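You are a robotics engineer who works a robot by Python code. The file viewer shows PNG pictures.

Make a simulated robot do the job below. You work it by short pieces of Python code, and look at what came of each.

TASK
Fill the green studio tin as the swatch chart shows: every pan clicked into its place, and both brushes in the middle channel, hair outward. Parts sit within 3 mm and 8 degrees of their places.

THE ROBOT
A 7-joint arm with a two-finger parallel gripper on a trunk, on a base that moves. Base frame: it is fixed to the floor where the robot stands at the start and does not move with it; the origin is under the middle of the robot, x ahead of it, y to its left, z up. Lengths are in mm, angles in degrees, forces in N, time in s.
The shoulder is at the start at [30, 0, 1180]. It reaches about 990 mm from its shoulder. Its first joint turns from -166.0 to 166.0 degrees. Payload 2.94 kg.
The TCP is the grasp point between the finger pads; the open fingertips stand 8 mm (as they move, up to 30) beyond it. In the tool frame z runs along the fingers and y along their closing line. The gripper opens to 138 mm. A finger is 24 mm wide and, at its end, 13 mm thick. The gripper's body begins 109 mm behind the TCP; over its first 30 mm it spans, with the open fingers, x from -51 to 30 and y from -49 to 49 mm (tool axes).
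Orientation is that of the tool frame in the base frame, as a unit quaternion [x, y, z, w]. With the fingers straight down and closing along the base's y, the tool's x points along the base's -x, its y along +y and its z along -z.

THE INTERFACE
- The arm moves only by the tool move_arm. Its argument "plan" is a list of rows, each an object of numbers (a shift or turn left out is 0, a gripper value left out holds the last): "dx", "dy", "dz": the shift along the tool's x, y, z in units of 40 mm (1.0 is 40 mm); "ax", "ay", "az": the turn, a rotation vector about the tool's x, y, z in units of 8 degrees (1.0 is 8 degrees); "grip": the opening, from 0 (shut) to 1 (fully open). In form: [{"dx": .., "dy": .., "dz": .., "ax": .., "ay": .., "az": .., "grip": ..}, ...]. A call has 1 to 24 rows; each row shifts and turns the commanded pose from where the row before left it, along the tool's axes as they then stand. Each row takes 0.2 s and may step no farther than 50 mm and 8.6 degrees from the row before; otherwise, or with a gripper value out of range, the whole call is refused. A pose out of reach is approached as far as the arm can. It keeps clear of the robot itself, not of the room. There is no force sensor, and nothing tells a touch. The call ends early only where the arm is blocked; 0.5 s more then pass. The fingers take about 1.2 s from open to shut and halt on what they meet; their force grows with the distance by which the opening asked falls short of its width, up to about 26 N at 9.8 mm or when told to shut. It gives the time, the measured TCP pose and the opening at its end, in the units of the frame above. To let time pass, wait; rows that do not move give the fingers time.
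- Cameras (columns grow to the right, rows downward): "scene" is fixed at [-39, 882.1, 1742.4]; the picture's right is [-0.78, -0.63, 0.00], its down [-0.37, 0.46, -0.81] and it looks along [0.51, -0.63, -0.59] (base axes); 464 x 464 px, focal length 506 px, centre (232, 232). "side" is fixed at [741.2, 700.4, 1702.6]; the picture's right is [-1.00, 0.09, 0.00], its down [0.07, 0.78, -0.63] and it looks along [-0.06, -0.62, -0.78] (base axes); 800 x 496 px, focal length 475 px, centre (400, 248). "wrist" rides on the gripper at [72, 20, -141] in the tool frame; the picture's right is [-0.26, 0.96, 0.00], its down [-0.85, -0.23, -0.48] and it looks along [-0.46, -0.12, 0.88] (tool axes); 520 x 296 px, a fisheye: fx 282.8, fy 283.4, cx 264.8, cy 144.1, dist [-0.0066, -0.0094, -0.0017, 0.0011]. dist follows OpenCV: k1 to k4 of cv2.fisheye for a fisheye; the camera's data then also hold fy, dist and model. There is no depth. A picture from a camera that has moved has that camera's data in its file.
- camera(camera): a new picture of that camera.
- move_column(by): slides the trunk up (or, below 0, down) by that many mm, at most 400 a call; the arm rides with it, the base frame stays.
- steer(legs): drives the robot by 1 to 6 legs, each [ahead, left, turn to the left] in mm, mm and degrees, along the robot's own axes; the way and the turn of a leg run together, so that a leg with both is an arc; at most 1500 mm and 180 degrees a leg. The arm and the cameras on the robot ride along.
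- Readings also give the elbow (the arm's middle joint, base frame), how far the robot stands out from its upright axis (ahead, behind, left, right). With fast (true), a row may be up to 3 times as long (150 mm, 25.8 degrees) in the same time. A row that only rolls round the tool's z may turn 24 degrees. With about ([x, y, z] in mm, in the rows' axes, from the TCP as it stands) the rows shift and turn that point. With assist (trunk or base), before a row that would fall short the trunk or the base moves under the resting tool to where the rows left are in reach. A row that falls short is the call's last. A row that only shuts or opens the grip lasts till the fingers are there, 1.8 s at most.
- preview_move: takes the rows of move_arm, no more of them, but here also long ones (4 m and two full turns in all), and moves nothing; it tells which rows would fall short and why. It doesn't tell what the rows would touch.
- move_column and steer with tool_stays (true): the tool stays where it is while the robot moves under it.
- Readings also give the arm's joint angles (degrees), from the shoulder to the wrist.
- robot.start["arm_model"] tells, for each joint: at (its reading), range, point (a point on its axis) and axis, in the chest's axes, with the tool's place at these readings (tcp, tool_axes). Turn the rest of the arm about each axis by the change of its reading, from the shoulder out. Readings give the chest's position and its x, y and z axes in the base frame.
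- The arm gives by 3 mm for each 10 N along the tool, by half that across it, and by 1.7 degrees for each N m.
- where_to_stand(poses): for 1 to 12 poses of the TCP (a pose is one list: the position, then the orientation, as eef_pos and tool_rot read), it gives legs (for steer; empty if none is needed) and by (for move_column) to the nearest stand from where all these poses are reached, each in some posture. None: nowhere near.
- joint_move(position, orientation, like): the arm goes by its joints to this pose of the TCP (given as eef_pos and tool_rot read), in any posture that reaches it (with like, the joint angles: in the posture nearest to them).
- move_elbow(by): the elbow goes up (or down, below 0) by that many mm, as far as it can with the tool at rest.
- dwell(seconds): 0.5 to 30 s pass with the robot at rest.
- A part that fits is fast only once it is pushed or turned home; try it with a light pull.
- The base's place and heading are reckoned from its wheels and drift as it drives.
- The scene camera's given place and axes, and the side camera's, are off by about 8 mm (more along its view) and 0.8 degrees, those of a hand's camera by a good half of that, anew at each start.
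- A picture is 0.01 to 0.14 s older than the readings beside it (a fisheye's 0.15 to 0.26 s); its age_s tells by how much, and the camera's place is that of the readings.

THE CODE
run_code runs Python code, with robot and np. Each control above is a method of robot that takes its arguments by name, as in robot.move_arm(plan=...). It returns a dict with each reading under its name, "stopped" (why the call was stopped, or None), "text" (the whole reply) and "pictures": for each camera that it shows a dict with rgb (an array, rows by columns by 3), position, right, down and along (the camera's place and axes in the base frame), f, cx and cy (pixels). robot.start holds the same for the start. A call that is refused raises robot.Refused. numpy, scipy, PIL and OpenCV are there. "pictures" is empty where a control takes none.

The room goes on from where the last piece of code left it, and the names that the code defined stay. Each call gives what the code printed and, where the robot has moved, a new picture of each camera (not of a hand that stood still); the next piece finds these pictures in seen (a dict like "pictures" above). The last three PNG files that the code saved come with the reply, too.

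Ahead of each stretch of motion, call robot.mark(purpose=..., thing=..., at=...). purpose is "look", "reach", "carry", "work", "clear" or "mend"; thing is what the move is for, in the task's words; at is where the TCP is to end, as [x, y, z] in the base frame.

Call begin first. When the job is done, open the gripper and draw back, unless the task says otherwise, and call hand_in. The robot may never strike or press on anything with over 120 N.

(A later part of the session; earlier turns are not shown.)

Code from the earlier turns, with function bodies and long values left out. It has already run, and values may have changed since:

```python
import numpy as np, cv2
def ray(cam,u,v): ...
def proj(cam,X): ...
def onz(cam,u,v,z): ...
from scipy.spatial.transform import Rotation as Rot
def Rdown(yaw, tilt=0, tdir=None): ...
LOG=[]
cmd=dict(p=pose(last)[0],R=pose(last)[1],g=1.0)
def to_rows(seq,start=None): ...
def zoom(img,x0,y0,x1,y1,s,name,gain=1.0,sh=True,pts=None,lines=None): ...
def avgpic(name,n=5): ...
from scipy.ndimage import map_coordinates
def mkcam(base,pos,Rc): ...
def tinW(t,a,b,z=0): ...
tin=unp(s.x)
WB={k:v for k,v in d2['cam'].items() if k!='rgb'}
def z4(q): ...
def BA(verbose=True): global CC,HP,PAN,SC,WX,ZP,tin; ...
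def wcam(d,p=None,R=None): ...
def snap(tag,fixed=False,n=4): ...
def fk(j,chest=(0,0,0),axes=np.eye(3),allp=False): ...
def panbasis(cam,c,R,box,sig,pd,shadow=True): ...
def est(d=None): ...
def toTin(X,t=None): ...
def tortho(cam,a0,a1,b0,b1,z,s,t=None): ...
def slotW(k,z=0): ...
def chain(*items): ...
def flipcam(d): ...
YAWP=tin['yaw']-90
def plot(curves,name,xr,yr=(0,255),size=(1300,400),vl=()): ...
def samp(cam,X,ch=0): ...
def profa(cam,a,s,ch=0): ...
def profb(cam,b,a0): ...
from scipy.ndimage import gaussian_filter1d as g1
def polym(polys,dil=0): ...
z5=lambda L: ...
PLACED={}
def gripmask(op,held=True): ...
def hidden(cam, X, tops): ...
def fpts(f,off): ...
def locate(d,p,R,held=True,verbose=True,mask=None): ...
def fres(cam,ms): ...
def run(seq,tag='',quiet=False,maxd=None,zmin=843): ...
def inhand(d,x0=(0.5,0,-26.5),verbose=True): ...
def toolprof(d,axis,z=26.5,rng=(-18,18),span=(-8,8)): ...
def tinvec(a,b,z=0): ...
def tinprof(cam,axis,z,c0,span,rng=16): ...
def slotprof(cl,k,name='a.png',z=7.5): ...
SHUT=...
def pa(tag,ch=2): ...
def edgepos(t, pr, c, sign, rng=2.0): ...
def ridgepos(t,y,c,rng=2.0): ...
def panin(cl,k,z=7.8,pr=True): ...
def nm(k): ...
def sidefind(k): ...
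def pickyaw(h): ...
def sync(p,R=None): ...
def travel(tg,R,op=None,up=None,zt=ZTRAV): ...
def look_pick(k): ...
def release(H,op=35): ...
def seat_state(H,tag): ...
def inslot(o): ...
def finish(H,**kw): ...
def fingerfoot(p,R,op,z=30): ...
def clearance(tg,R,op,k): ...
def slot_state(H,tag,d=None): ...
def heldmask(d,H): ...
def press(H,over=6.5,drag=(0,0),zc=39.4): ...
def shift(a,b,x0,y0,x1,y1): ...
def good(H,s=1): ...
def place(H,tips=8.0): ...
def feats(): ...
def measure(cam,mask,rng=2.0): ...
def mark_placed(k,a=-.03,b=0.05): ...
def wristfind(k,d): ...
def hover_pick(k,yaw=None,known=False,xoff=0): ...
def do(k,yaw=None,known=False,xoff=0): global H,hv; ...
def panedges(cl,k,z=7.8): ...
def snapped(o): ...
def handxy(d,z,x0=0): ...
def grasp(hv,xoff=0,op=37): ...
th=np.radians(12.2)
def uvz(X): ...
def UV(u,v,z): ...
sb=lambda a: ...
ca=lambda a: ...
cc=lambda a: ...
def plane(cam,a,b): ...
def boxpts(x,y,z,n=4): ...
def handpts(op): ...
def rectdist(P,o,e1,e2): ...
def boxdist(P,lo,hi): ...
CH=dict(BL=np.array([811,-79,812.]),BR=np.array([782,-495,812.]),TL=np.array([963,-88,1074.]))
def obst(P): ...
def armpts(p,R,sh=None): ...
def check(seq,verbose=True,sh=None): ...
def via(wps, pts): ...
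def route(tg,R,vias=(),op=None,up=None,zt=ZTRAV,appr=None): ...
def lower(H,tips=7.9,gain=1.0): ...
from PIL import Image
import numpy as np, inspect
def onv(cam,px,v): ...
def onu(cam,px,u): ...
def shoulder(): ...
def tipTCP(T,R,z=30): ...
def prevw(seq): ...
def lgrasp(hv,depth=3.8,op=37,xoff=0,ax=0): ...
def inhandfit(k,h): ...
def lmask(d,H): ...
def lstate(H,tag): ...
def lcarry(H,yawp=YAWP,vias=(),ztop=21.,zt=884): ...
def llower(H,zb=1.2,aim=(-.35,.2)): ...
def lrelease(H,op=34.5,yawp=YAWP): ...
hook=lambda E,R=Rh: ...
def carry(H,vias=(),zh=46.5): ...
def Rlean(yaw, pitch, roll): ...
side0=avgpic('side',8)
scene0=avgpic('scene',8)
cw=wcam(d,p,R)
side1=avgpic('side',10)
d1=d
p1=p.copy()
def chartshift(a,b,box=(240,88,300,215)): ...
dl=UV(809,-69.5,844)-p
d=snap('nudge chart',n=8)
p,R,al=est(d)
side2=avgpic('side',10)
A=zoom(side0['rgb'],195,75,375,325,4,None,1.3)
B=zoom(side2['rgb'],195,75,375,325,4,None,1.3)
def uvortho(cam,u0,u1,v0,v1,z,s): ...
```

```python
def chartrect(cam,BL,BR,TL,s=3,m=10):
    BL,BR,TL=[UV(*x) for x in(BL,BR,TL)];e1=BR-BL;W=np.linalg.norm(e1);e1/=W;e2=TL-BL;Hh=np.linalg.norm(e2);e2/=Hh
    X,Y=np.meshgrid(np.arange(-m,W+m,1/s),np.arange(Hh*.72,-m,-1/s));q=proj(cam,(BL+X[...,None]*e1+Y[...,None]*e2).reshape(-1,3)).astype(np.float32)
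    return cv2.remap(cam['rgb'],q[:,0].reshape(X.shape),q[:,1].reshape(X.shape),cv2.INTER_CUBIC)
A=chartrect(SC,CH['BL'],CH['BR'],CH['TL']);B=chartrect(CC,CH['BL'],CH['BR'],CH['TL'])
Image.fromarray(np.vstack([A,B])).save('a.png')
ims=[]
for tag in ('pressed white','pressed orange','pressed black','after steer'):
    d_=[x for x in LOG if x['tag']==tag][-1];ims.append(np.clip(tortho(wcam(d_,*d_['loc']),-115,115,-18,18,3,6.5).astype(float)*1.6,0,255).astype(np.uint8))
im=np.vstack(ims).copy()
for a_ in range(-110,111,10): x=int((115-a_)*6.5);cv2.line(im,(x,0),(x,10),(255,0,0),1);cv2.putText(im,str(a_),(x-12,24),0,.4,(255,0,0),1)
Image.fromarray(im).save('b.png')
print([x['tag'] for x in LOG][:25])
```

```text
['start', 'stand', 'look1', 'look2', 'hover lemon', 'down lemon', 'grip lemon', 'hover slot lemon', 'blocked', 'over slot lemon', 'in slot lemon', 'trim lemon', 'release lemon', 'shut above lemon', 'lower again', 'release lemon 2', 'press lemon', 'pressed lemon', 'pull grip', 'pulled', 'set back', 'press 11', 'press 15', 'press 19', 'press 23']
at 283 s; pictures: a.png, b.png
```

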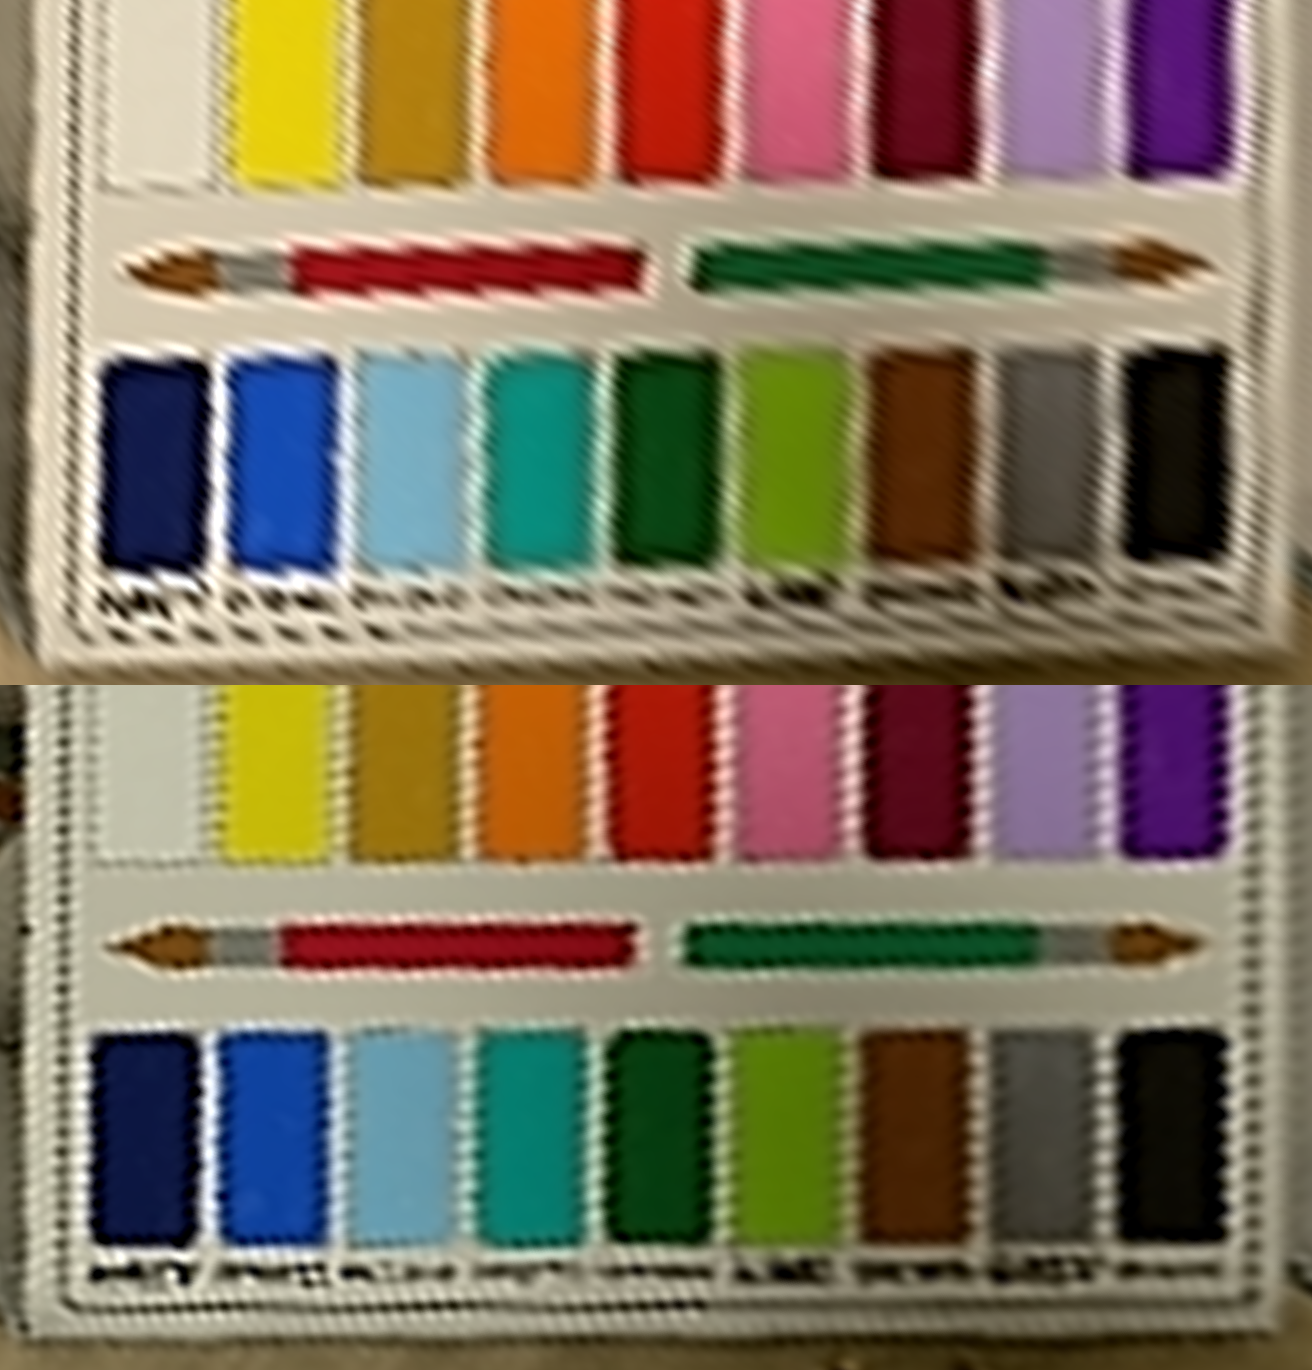

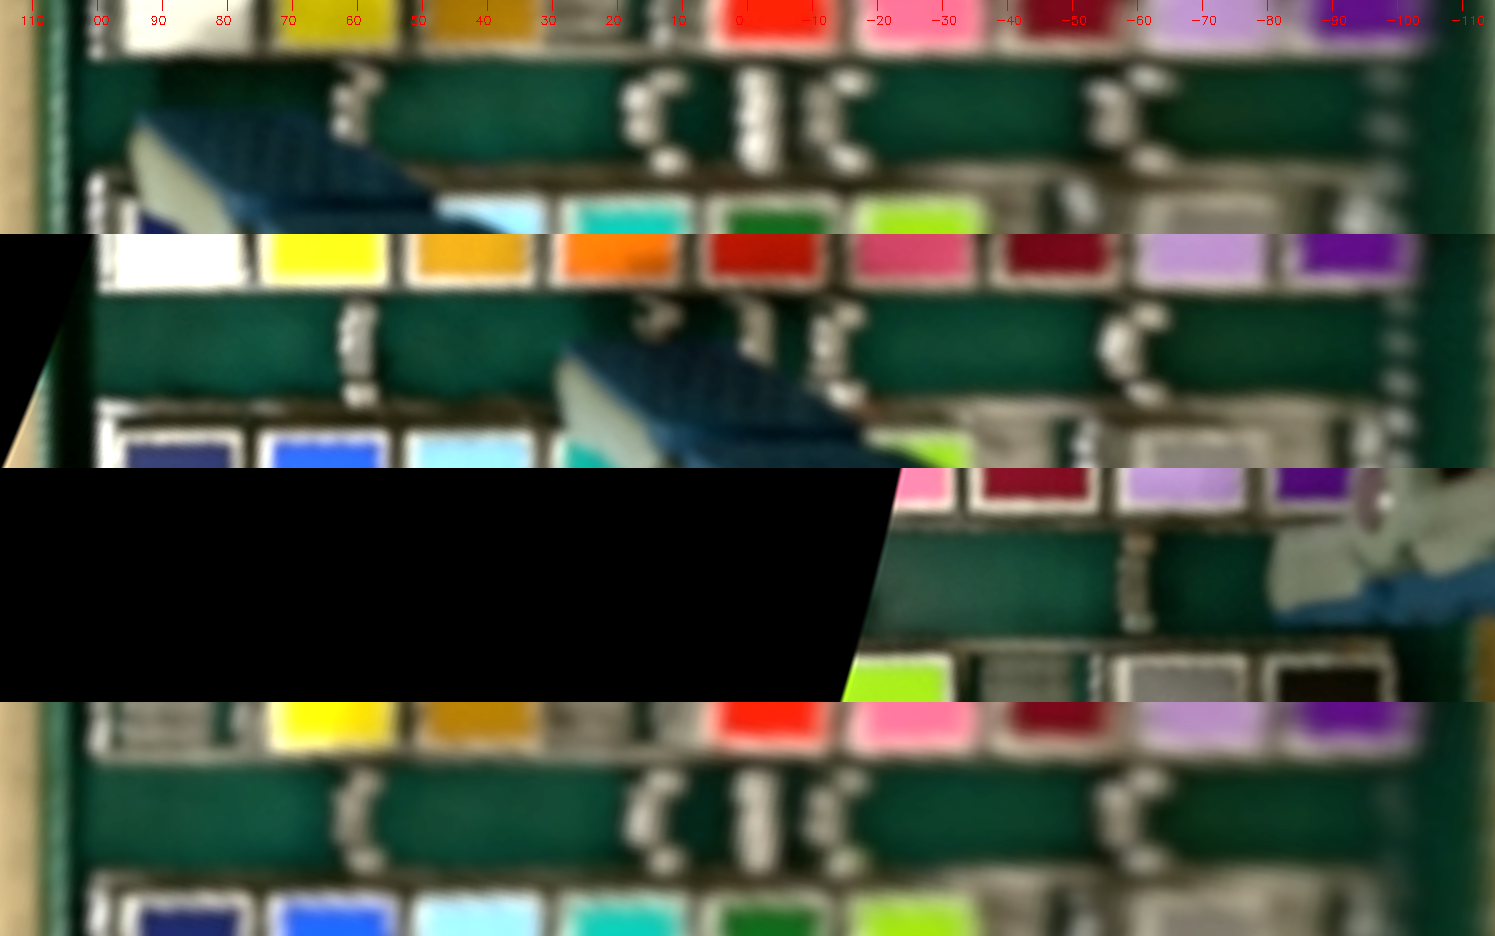

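```python
p,R,al=est();sync(p,R)
E0=UV(932,108,814.5);E1=UV(918,198,814.5);ub=(E1-E0)/np.linalg.norm(E1-E0);hd=np.degrees(np.arctan2(ub[1],ub[0]));print(hd)
G=E0+ub*33;Rg=Rdown(hd-180);tg=G+[0,0,29.5+12]
w=[dict(p=p+UV(0,9,6),v=12),dict(p=p+UV(10,45,22),v=35),dict(p=tg+UV(-12,-22,10),R=Rg,op=20),dict(p=tg,v=24)]
seq=chain(w,[dict(n=2)]);c_,D=check(seq[1:],sh=shoulder())
r=robot.preview_move(plan=to_rows(seq+[(tg-[0,0,15],Rg,.14)]));print(r['text']);assert 'fall short' not in r['text']
robot.mark(purpose='reach',thing='green brush',at=(G+[0,0,26.5]).tolist())
run(seq,'hover green brush',maxd=400,zmin=842)
d=snap('hover green brush',n=8);p,R,al=est(d);cw=wcam(d,p,R)
zoom(d['cam']['rgb'],160,0,360,180,6,'a.png',1.3,lines=[proj(cw,[E0,E1])])
```

```text
111.04181456019168
clearances {'backwall': 130, 'rightwall': 486, 'poster': 61, 'box': 143, 'chart': 32} wrist reach 703
every row is in reach
hover green brush t 284.9 p [877.3 332.3 857.1] err [ 1.  -1.   1.1] rot [-0.25  0.04  0.15] op 20.0 j [-26, 88, -46, 30, 49, 71, 77] cz 1235.2
at 285 s; pictures: scene, wrist, side, a.png
```

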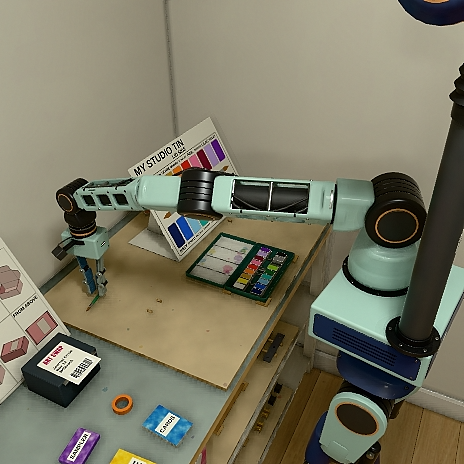

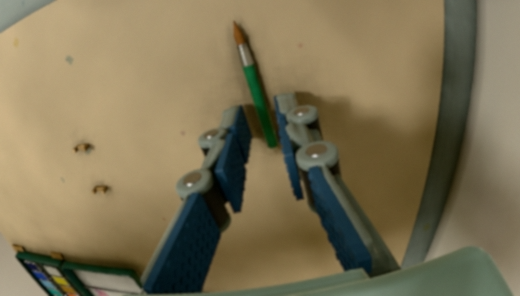

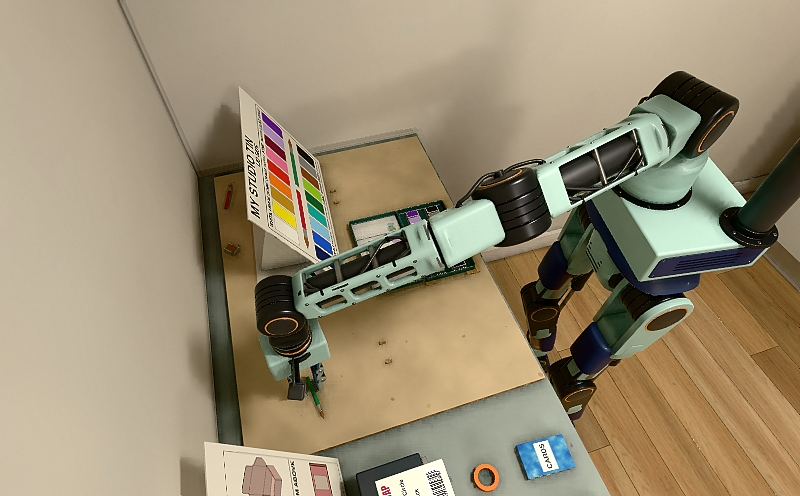

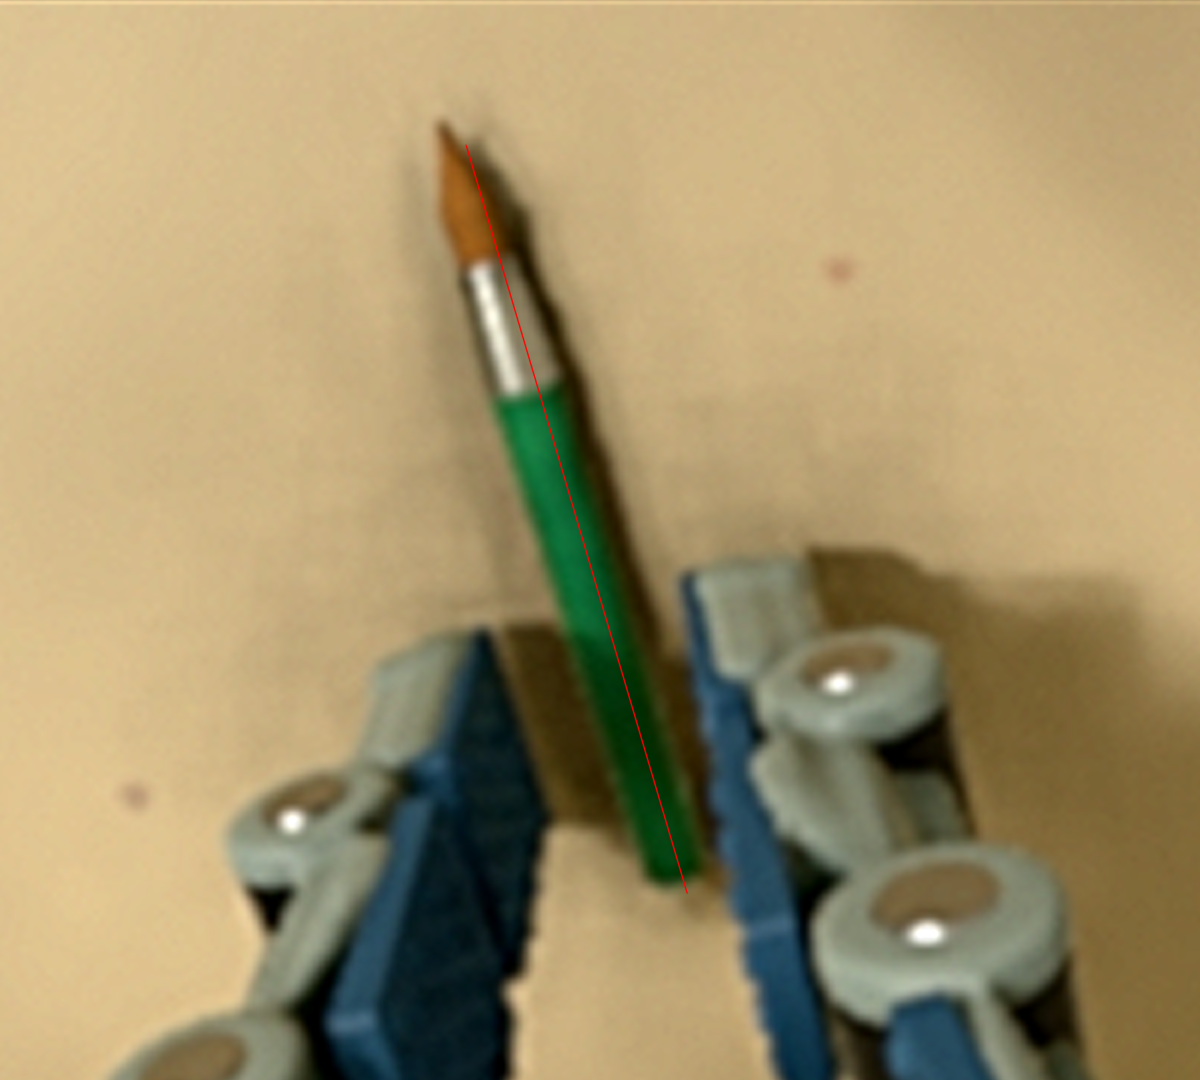

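```python
def chroma(rgb,col):
    r_,g_,b_=[rgb[...,i].astype(float) for i in range(3)];s=r_+g_+b_+25
    return (g_-r_)/s if col=='green' else (r_-2*g_+b_*.5+0)/s
def bsamp(cam,X):
    q=proj(cam,X.reshape(-1,3));return np.stack([map_coordinates(cam['rgb'][...,ch].astype(float),[q[:,1],q[:,0]],order=1,mode='nearest') for ch in range(3)],-1).reshape(X.shape)
def brushfit(cam,E0,ub,col,ss=(8,16,24,32,40,48,55),rad=3.5,pr=True,ends=True):
    # axis in the plane through E0 spanned by ub and the horizontal across it
    for it in range(2):
        n=np.cross([0,0,1],ub);n/=np.linalg.norm(n);t=np.arange(-9,9,.1);M=[]
        for s in ss:
            X=E0+(s+np.linspace(-3,3,13))[:,None,None]*ub+t[None,:,None]*n;y=chroma(bsamp(cam,X),col).mean(0);y=g1(y,2);j=np.argmax(y*(abs(t)<6));e=[]
            for sg in(-1,1):
                lo=np.min(y[j:j+70] if sg>0 else y[max(0,j-70):j+1]);lv=(y[j]+lo)/2;k=j
                while 0<k<len(t)-1 and y[k]>lv:k+=sg
                e.append(t[k]+(t[k-sg]-t[k])*(lv-y[k])/(y[k-sg]-y[k]+1e-9))
            M.append([s,np.mean(e),e[1]-e[0]])
        M=np.array(M);a,b=np.polyfit(M[:,0],M[:,1],1);E0=E0+n*b;ub=ub+n*a;ub/=np.linalg.norm(ub)
    o=dict(ub=ub,w=np.median(M[:,2]),res=np.std(M[:,1]-a*M[:,0]-b))
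    if ends:
        s=np.arange(-10,75,.1);v_=cam['position']-(E0+30*ub);v_-=ub*(v_@ub);v_/=np.linalg.norm(v_)
        X=E0+s[None,:,None]*ub+v_*rad*.93+np.cross(v_,ub)*np.linspace(-1.5,1.5,7)[:,None,None];y=g1(chroma(bsamp(cam,X),col).mean(0),3,order=1)
        o['s0']=s[np.argmax(y*(s<12))];o['s1']=s[np.argmin(y*(s>50))]
    o['E0']=E0
    if pr: print('brush',E0.round(2),'heading %.2f'%np.degrees(np.arctan2(ub[1],ub[0])),{k:round(float(v),2) for k,v in o.items() if k not in('E0','ub')})
    return o
o=brushfit(cw,E0,ub,'green')
print('tip',((onz(cw,160+441/6,120/6,814.5)-o['E0'])@o['ub']).round(1))
for tag in('drawn orange','hover orange'):
    d_=[x for x in LOG if x['tag']==tag][-1]
    c_=wcam(d_,d_['p'],d_['R']);o2=brushfit(c_,o['E0'],o['ub'],'green',ss=(16,24,32,40,48,55));print('  cam',uvz(c_['position']).round())
print(uvz(cw['position']).round())
```

```text
brush [887.46 302.26 814.5 ] heading 111.48 {'w': 6.6, 'res': 0.12, 's0': 4.5, 's1': 63.5}
tip 94.3
brush [887.   302.08 814.5 ] heading 111.75 {'w': 3.22, 'res': 0.02, 's0': 1.6, 's1': 62.4}
  cam [805.  60. 944.]
brush [886.7  301.96 814.5 ] heading 110.48 {'w': 7.46, 'res': 0.78, 's0': 1.7, 's1': 63.4}
  cam [836.   7. 998.]
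[937. 208. 993.]
at 285 s; pictures: none, as the robot has not moved
```

```python
def bgrasp(o,p,col,sgn,s=36,ztip=811.9):
    ub=o['ub'];hd=np.degrees(np.arctan2(ub[1],ub[0]));Rg=Rdown(hd-180 if sgn>0 else hd)
    G=o['E0']+ub*s;tg=np.array([G[0],G[1],ztip+29.3]);dl=tg-p
    assert np.degrees((Rg*cmd['R'].inv()).magnitude())<8
    seq=chain([dict(p=cmd['p']+dl*[1,1,.45],R=Rg,v=9),dict(p=cmd['p']+dl,op=15,v=6),dict(n=1.6)])
    r=robot.preview_move(plan=to_rows(seq));assert 'fall short' not in r['text'],r['text']
    run(seq,'down '+col+' brush',maxd=24,zmin=838)
    p,R,al=est();zt=p[2]-29.3;print('tips at',zt.round(1))
    if zt>ztip+.9: run(chain([dict(p=cmd['p']+[0,0,ztip-zt],n=1)],[dict(n=1)],2),'grasp brush',maxd=4,zmin=837)
    else: run(chain(2),'grasp brush',maxd=1,zmin=837)
    d=snap('held '+col+' brush',n=8);p,R,al=est(d);c=wcam(d,p,R)
    zoom(d['cam']['rgb'],160,0,360,180,6,'a.png',1.3);return dict(d0=d,p=p,R=R,c=c,col=col,sgn=sgn,o0=o)
B=bgrasp(o,p,'green',1);print(B['p'])
o1=brushfit(B['c'],o['E0'],o['ub'],'green',ss=(48,52,56,59))
```

```text
down green brush t 285.8 p [873.9 337.4 842.4] err [-0.1  1.1  2.6] rot [-0.19  0.13  0.12] op 15.4 j [-26, 90, -46, 28, 49, 71, 78] cz 1235.3
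tips at 813.2
grasp brush t 291.3 p [874.4 337.6 841.2] err [0.4 1.3 2.7] rot [ 0.03 -0.16  0.12] op 7.6 j [-26, 90, -46, 29, 49, 70, 78] cz 1235.2
[873.87575528 337.55814899 841.22573878]
brush [885.18 301.37 814.5 ] heading 108.98 {'w': 6.98, 'res': 0.14, 's0': 10.3, 's1': 63.7}
at 291 s; pictures: scene, wrist, side, a.png
```

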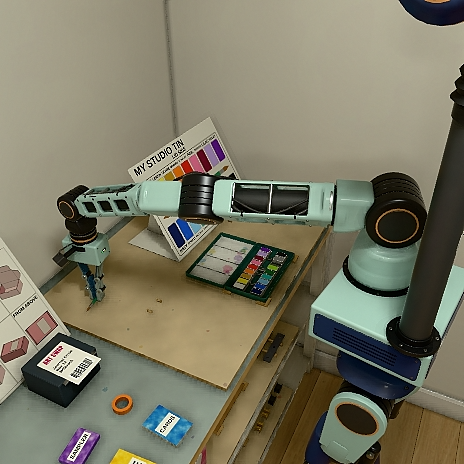

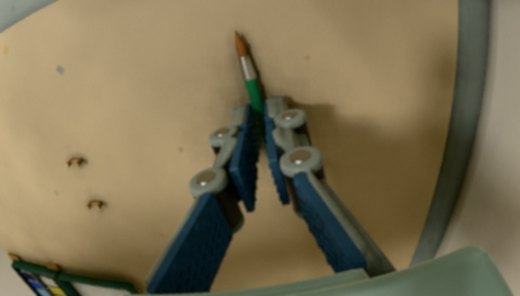

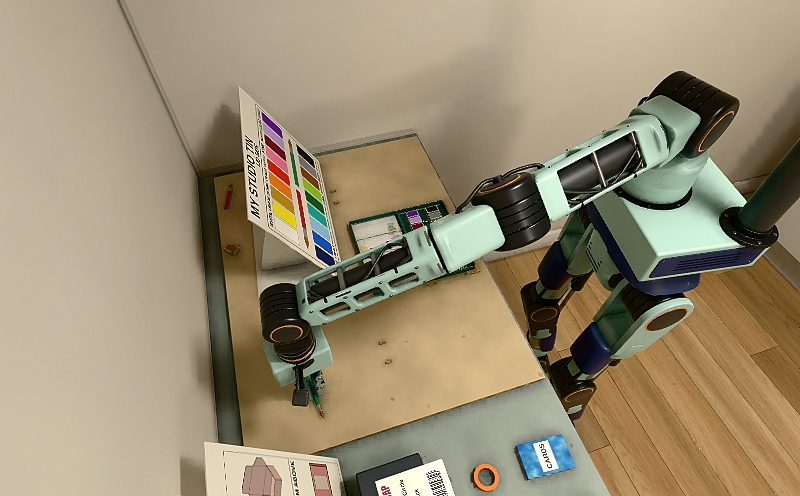

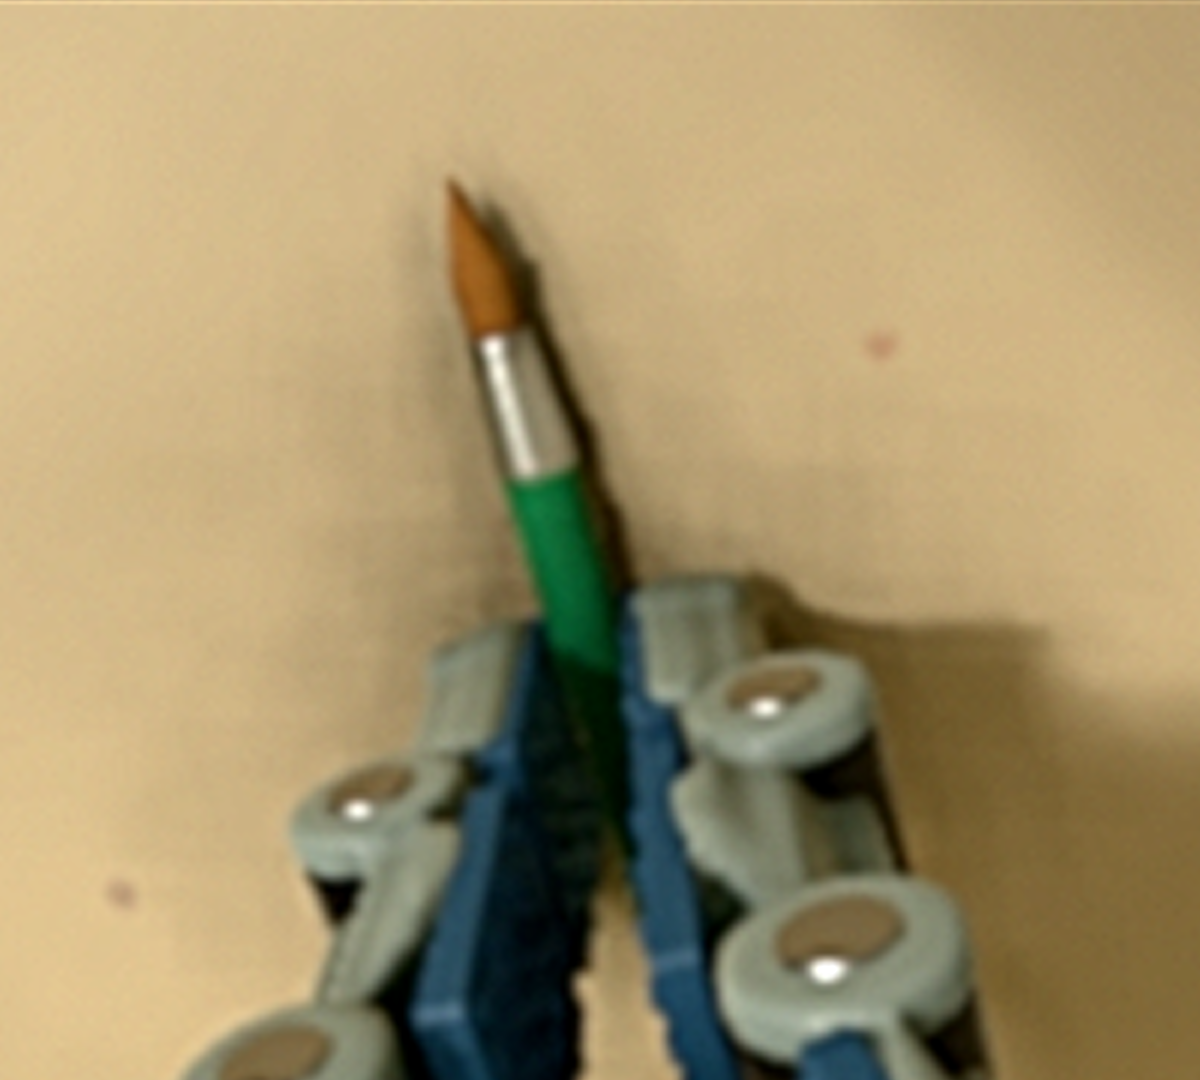

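```python
Pf=o1['E0']+o1['ub']*o1['s1'];Pf[2]=814.8;B['f']=B['R'].inv().apply(Pf-B['p']);print('ferrule in tool',B['f'].round(2))
tipT=B['R'].inv().apply(onz(B['c'],160+450/6,177/6,814.8)-B['p']);print('tip in tool',tipT.round(2))
sync(B['p'],B['R']);RQ=Rdown(YAWP+180)
tg=tinW(tin,-64.9,0,18.0)[0]-RQ.apply([B['f'][0],-.4,26.4])
w=route(tg,RQ,vias=[UV(760,30,882)],up=18,zt=880)
# make the half turn go the positive way
y0=np.degrees(np.arctan2(*(-B['R'].apply([1,0,0]))[[1,0]]));print(y0)
P_=[x['p'] for x in w[1:4]];L=np.cumsum([0]+[np.linalg.norm(P_[i+1]-P_[i]) for i in range(2)])
for i in(1,2): w[1+i]['R']=Rdown(y0+(YAWP+180-y0)*L[i]/L[-1]);w[1+i]['w']=8.5
seq=chain(w,[dict(n=2)]);c_,D=check(seq,sh=shoulder());print(len(seq))
r=robot.preview_move(plan=to_rows(seq[1:25]));print(r['text'])
assert c_>15 and 'fall short' not in r['text']
robot.mark(purpose='carry',thing='green brush',at=(tg-[0,0,7]).tolist())
run(seq,'green brush over channel',maxd=600,zmin=842)
d=snap('green over channel',n=8);p,R,al=est(d)
zoom(d['cam']['rgb'],120,0,420,230,4.5,'a.png',1.4)
```

```text
ferrule in tool [25.85  0.09 26.39]
tip in tool [56.86 -0.19 26.36]
-68.36905375082982
clearances {'backwall': 138, 'rightwall': 291, 'poster': 71, 'box': 146, 'chart': 100} wrist reach 694
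26
every row is in reach
green brush over channel t 297.0 p [600.7 -55.5 861.1] err [-0.4 -1.4 -2.5] rot [ 0.09 -0.07 -0.01] op 7.6 j [24, 46, -3, 119, 8, 16, -132] cz 1233.2
at 297 s; pictures: scene, wrist, side, a.png
```

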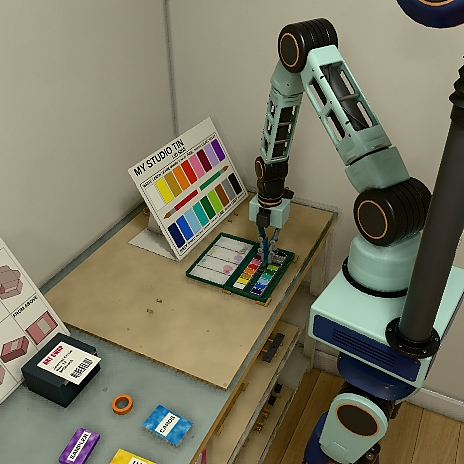

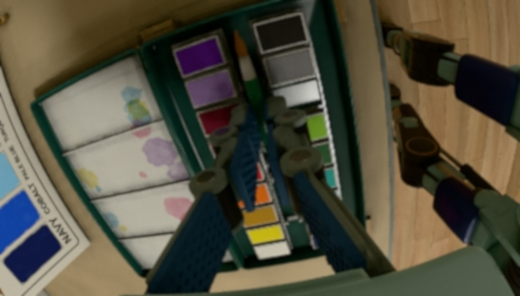

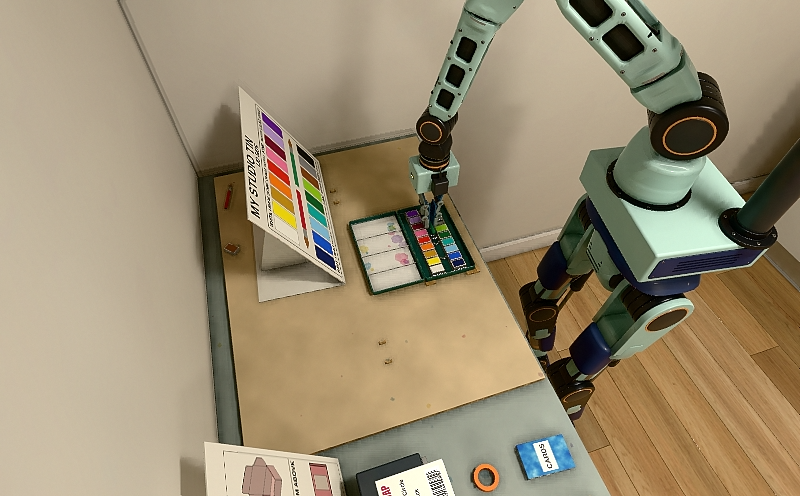

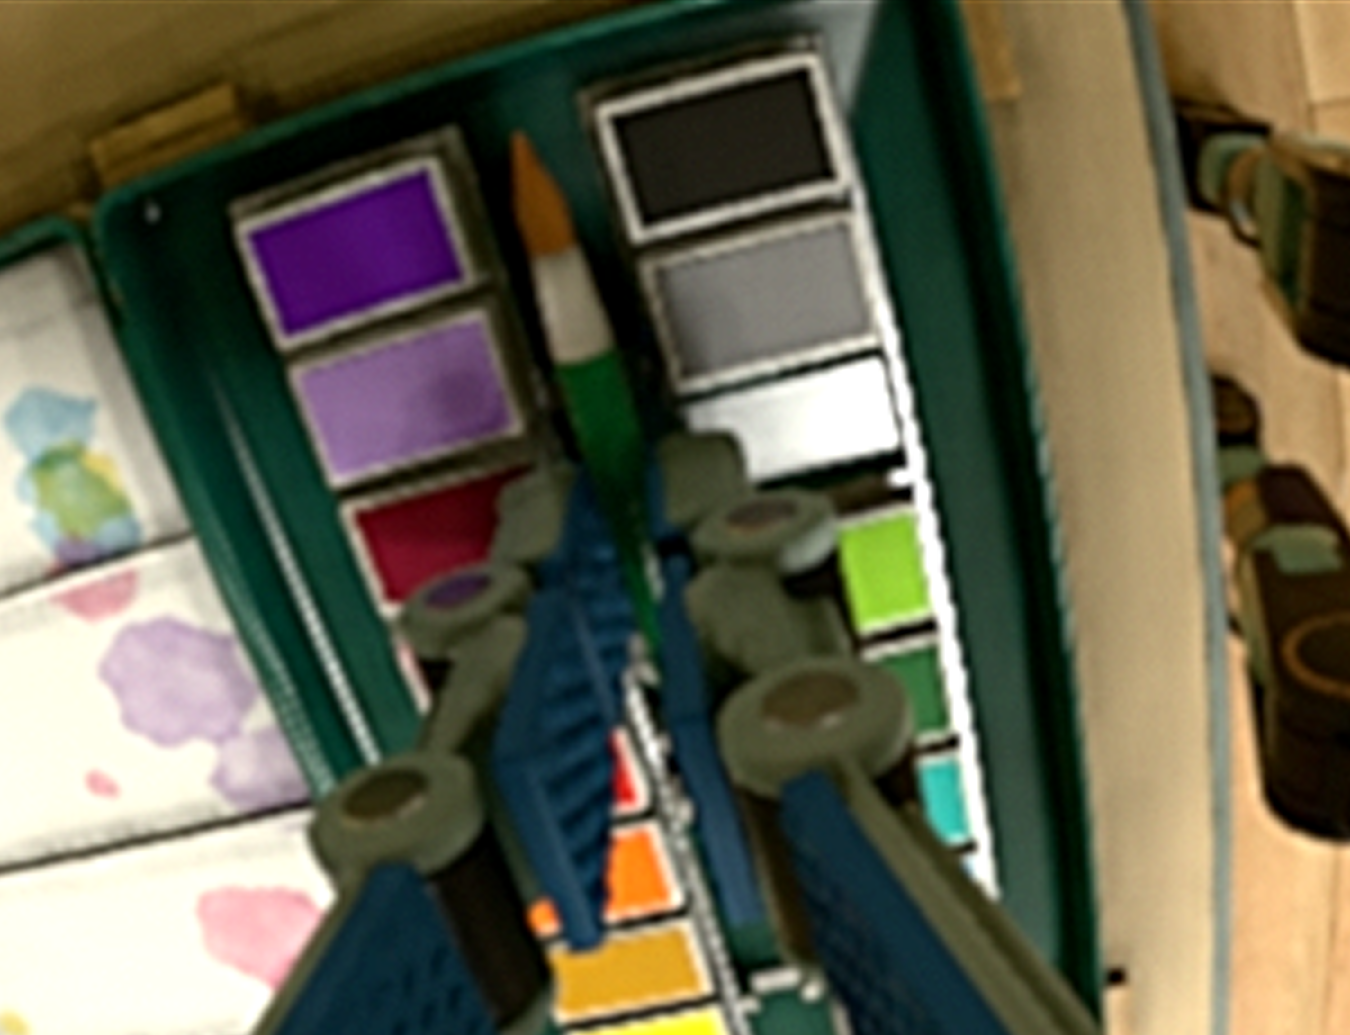

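```python
_feats_all=feats
RIMONLY=False
def feats():
    F=_feats_all()
    return [f_ for f_ in F if f_['n'] in('rimA','rimB')] if RIMONLY else F
def bmask(d,extra=True):
    m=gripmask(d['op'],False)|SHUT
    if extra:
        tc_=mkcam(WB,*WX);q=proj(tc_,[[x,y,26.4] for x in(-62,62) for y in(-5,5)]);m=m|polym([cv2.convexHull(q.astype(np.float32))[:,0]],1)
    return m
def bstate(B,tag):
    global RIMONLY
    d=snap(tag,n=8);p,R,al=est(d);RIMONLY=True
    try: pl,Rl=locate(d,p,R,mask=bmask(d))
    finally: RIMONLY=False
    f_=toTin(pl+Rl.apply(B['f']));h_=toTin(pl+Rl.apply(B['f']-[61*B['sgn'],0,0]));tips=toTin(pl+Rl.apply([0,0,28.7]))[2]
    ye=np.degrees(np.arctan((f_[1]-h_[1])/(f_[0]-h_[0])))
    print('  ferrule',f_.round(2),'handle end',h_.round(2),'db/da deg %.2f tips %.1f'%(ye,tips))
    B.update(d=d,pl=pl,Rl=Rl,fe=f_,he=h_,ye=ye,tips=tips);cl=wcam(d,pl,Rl)
    L_=[proj(cl,tinW(tin,a_+np.array([-8.8,8.8,8.8,-8.8,-8.8]),b_+np.array([-14.4,-14.4,14.4,14.4,-14.4]),z_)) for a_,b_,z_ in PLACED.values()]
    L_.append(proj(cl,pl+Rl.apply([B['f']+[31*B['sgn'],0,0],B['f'],B['f']+[0,4,0],B['f'],B['f']-[61*B['sgn'],0,0]])))
    zoom(d['cam']['rgb'],160,0,360,180,6,'a.png',1.4,lines=L_);return B
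B['f']=np.array([25.85,-.1,26.4]);B=bstate(B,'green over channel')
```

```text
locate [ 0.16 -0.51 -0.76  0.01 -0.09 -0.13] nA 18 nB 10 rms 0.24
  ferrule [-66.03  -1.24  14.58] handle end [-5.03 -1.12 14.61] db/da deg 0.12 tips 12.3
at 297 s; pictures: a.png
```

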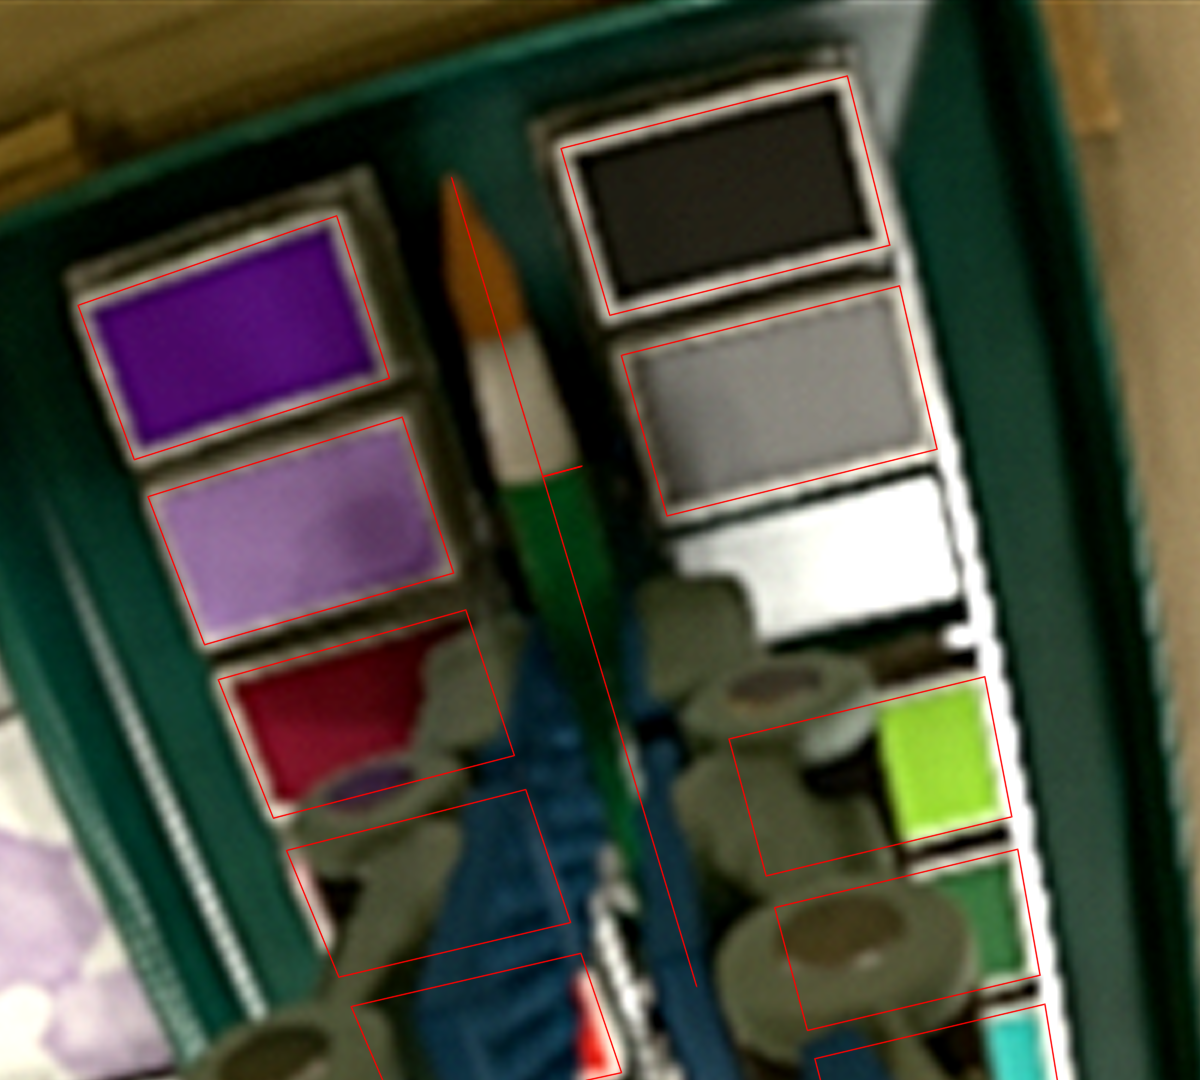

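```python
def blower(B,side,tips=8.7):
    dl=tinvec(side*65.1-B['fe'][0],-(B['fe'][1]+B['he'][1])/2,tips-B['tips']);R=cmd['R'];assert np.linalg.norm(dl)<14
    if abs(B['ye'])>.7: R=Rot.from_euler('z',B['ye'],degrees=True)*R
    run(chain([dict(p=cmd['p']+dl,R=R,v=4),dict(n=2)]),'lower brush',maxd=14)
    return bstate(B,'brush low')
B=blower(B,-1)
```

```text
lower brush t 297.7 p [602.6 -55.3 857.3] err [ 0.5 -2.3 -2.7] rot [ 0.16  0.02 -0.01] op 7.6 j [24, 46, -3, 119, 8, 15, -132] cz 1233.2
locate [-0.15 -0.69 -0.76 -0.   -0.08 -0.15] nA 17 nB 9 rms 0.24
  ferrule [-66.21   0.38  11.18] handle end [-5.21  0.51 11.27] db/da deg 0.11 tips 8.9
at 298 s; pictures: scene, wrist, side, a.png
```

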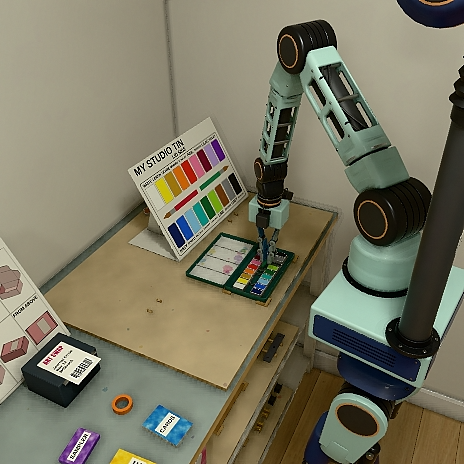

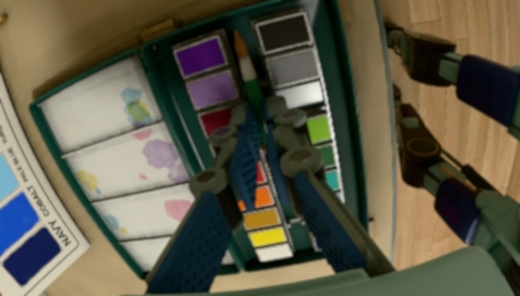

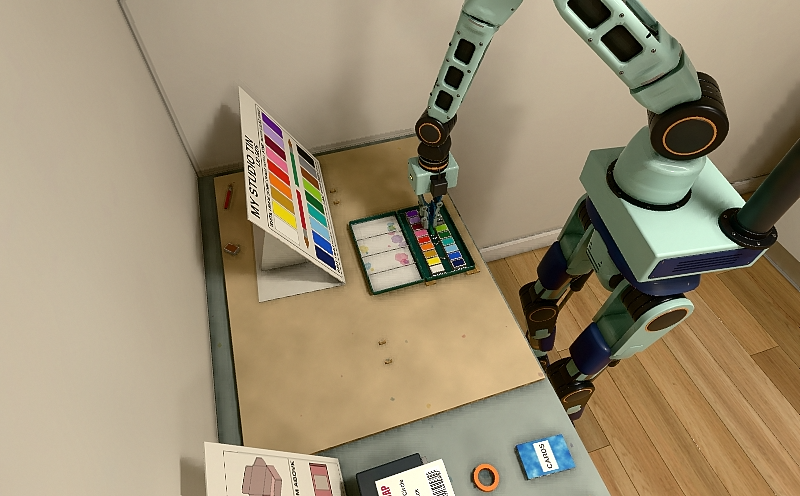

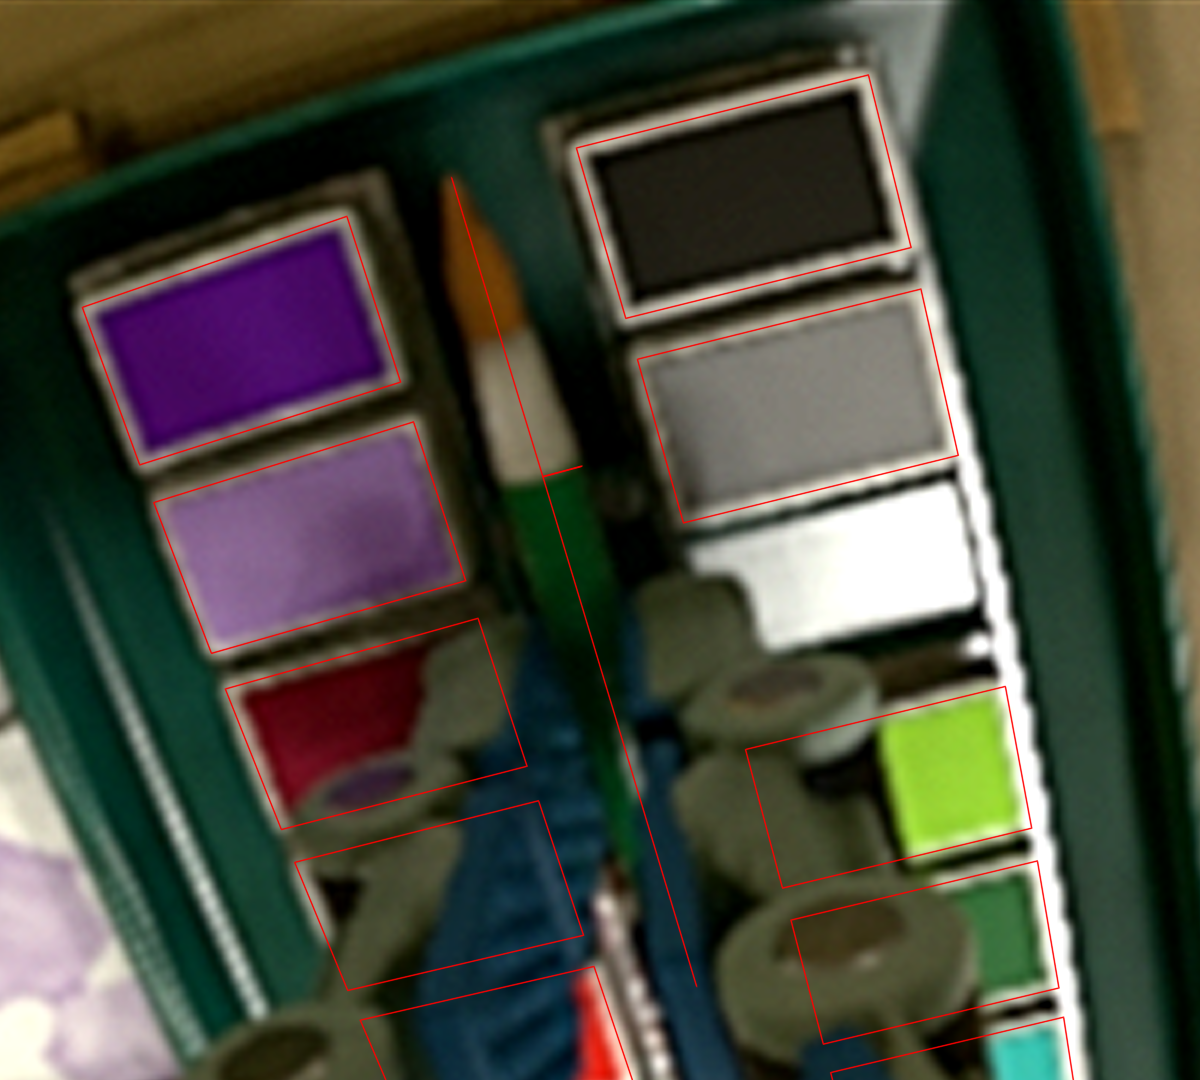

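```python
def brest(B,tag,side,zc=4.3):
    global RIMONLY
    d=snap(tag,n=8);p,R,al=est(d);RIMONLY=True
    try: pl,Rl=locate(d,p,R,mask=gripmask(d['op'],False)|(SHUT if d['op']<12 else False))
    finally: RIMONLY=False
    cl=wcam(d,pl,Rl);B.update(d=d,pl=pl,Rl=Rl,cl=cl);print('hand',toTin(pl).round(2),'cam',toTin(cl['position']).round())
    a0,a1=sorted((side*-10,side*110))
    im=np.clip(tortho(cl,a0,a1,-25,25,zc,11).astype(float)*1.6,0,255).astype(np.uint8).copy()
    for a_ in range(a0,a1,10): x=int((a1-a_)*11);cv2.line(im,(x,0),(x,14),(255,0,0),1);cv2.putText(im,str(a_),(x-12,28),0,.45,(255,0,0),1)
    for a_ in (4.1,65.1,96): cv2.drawMarker(im,(int((a1-side*a_)*11),275),(255,0,0),cv2.MARKER_CROSS,14,1)
    Image.fromarray(im).save('a.png');return B
robot.mark(purpose='work',thing='green brush',at=(B['pl']-[0,0,1]).tolist())
run(chain(17,[dict(n=.8),dict(p=cmd['p']+[0,0,7],op=22,v=7),dict(n=1.8)]),'release green brush',maxd=9)
B=brest(B,'green released',-1)
```

```text
release green brush t 299.1 p [602.  -54.  864.3] err [-0.1 -1.  -2.7] rot [ 0.11 -0.23 -0.01] op 21.8 j [23, 45, -3, 119, 8, 16, -132] cz 1233.2
locate [ 0.24 -0.84 -1.58  0.02 -0.06 -0.12] nA 21 nB 16 rms 0.24
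hand [-39.68   0.27  43.72] cam [-105.  -21.  180.]
at 299 s; pictures: scene, wrist, side, a.png
```

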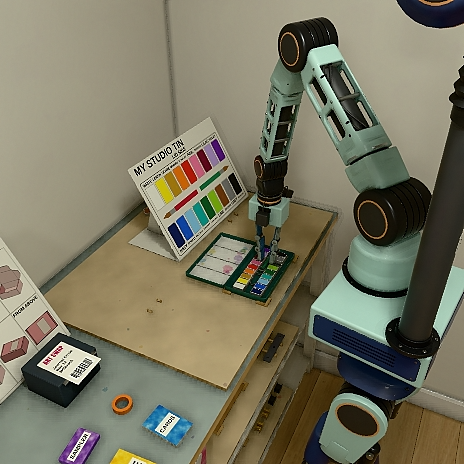

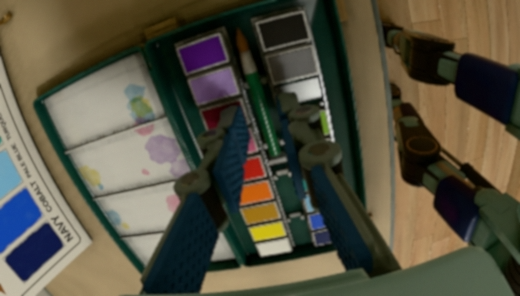

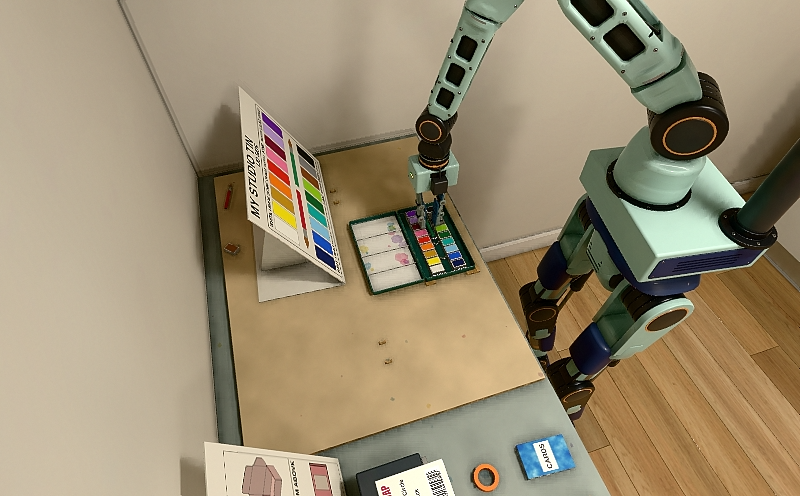

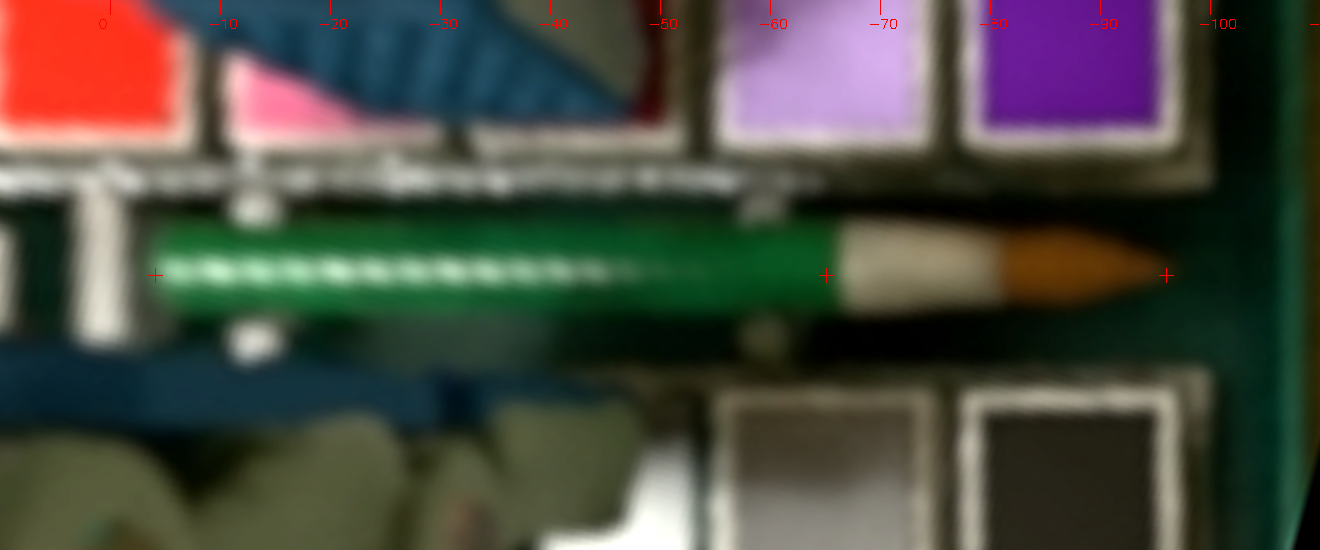

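```python
o_b=brushfit(B['cl'],tinW(tin,-5,0,4.7)[0],tinvec(-1,0),'green',ss=(48,52,56),ends=False);print(toTin(o_b['E0']+52*o_b['ub']).round(2))
def bpress(B,side,zt=32.5,sb=-1):
    off=cmd['p']-B['pl'];P=lambda z:tinW(tin,side*37.5,sb*25.0,z)[0]+off
    run(chain([dict(p=P(43),op=36,n=2.2),dict(n=1.5)]),'over brush',maxd=30)
    B=brest(B,'over brush',side);off=cmd['p']-B['pl']
    run(chain([dict(p=P(39.5),n=1),dict(p=P(zt),v=5),dict(n=1.6)]),'press brush',maxd=14,zmin=845)
    return brest(B,'press brush',side)
B=bpress(B,-1)
```

```text
brush [613.54 -16.88 823.87] heading -97.96 {'w': 7.51, 'res': 0.66}
[-54.08   1.63   4.7 ]
over brush t 300.6 p [577.7 -58.1 862.8] err [ 0.8 -1.8 -3.5] rot [ 0.27 -0.22 -0.01] op 36.1 j [26, 44, -2, 123, 7, 13, -133] cz 1233.2
locate [-0.56 -0.66 -0.19 -0.   -0.11 -0.08] nA 32 nB 20 rms 0.11
hand [-37.55 -24.87  43.96] cam [-103.  -46.  180.]
press brush t 301.6 p [577.6 -56.9 858.2] err [ 0.8 -0.6  3.4] rot [ 0.12 -1.13 -0.17] op 36.8 j [27, 45, -1, 123, 7, 11, -133] cz 1232.9
locate [-0.08 -0.71 -0.26  0.07 -0.12 -0.06] nA 32 nB 22 rms 0.1
hand [-37.57 -23.45  38.89] cam [-103.  -46.  175.]
at 302 s; pictures: scene, wrist, side, a.png
```

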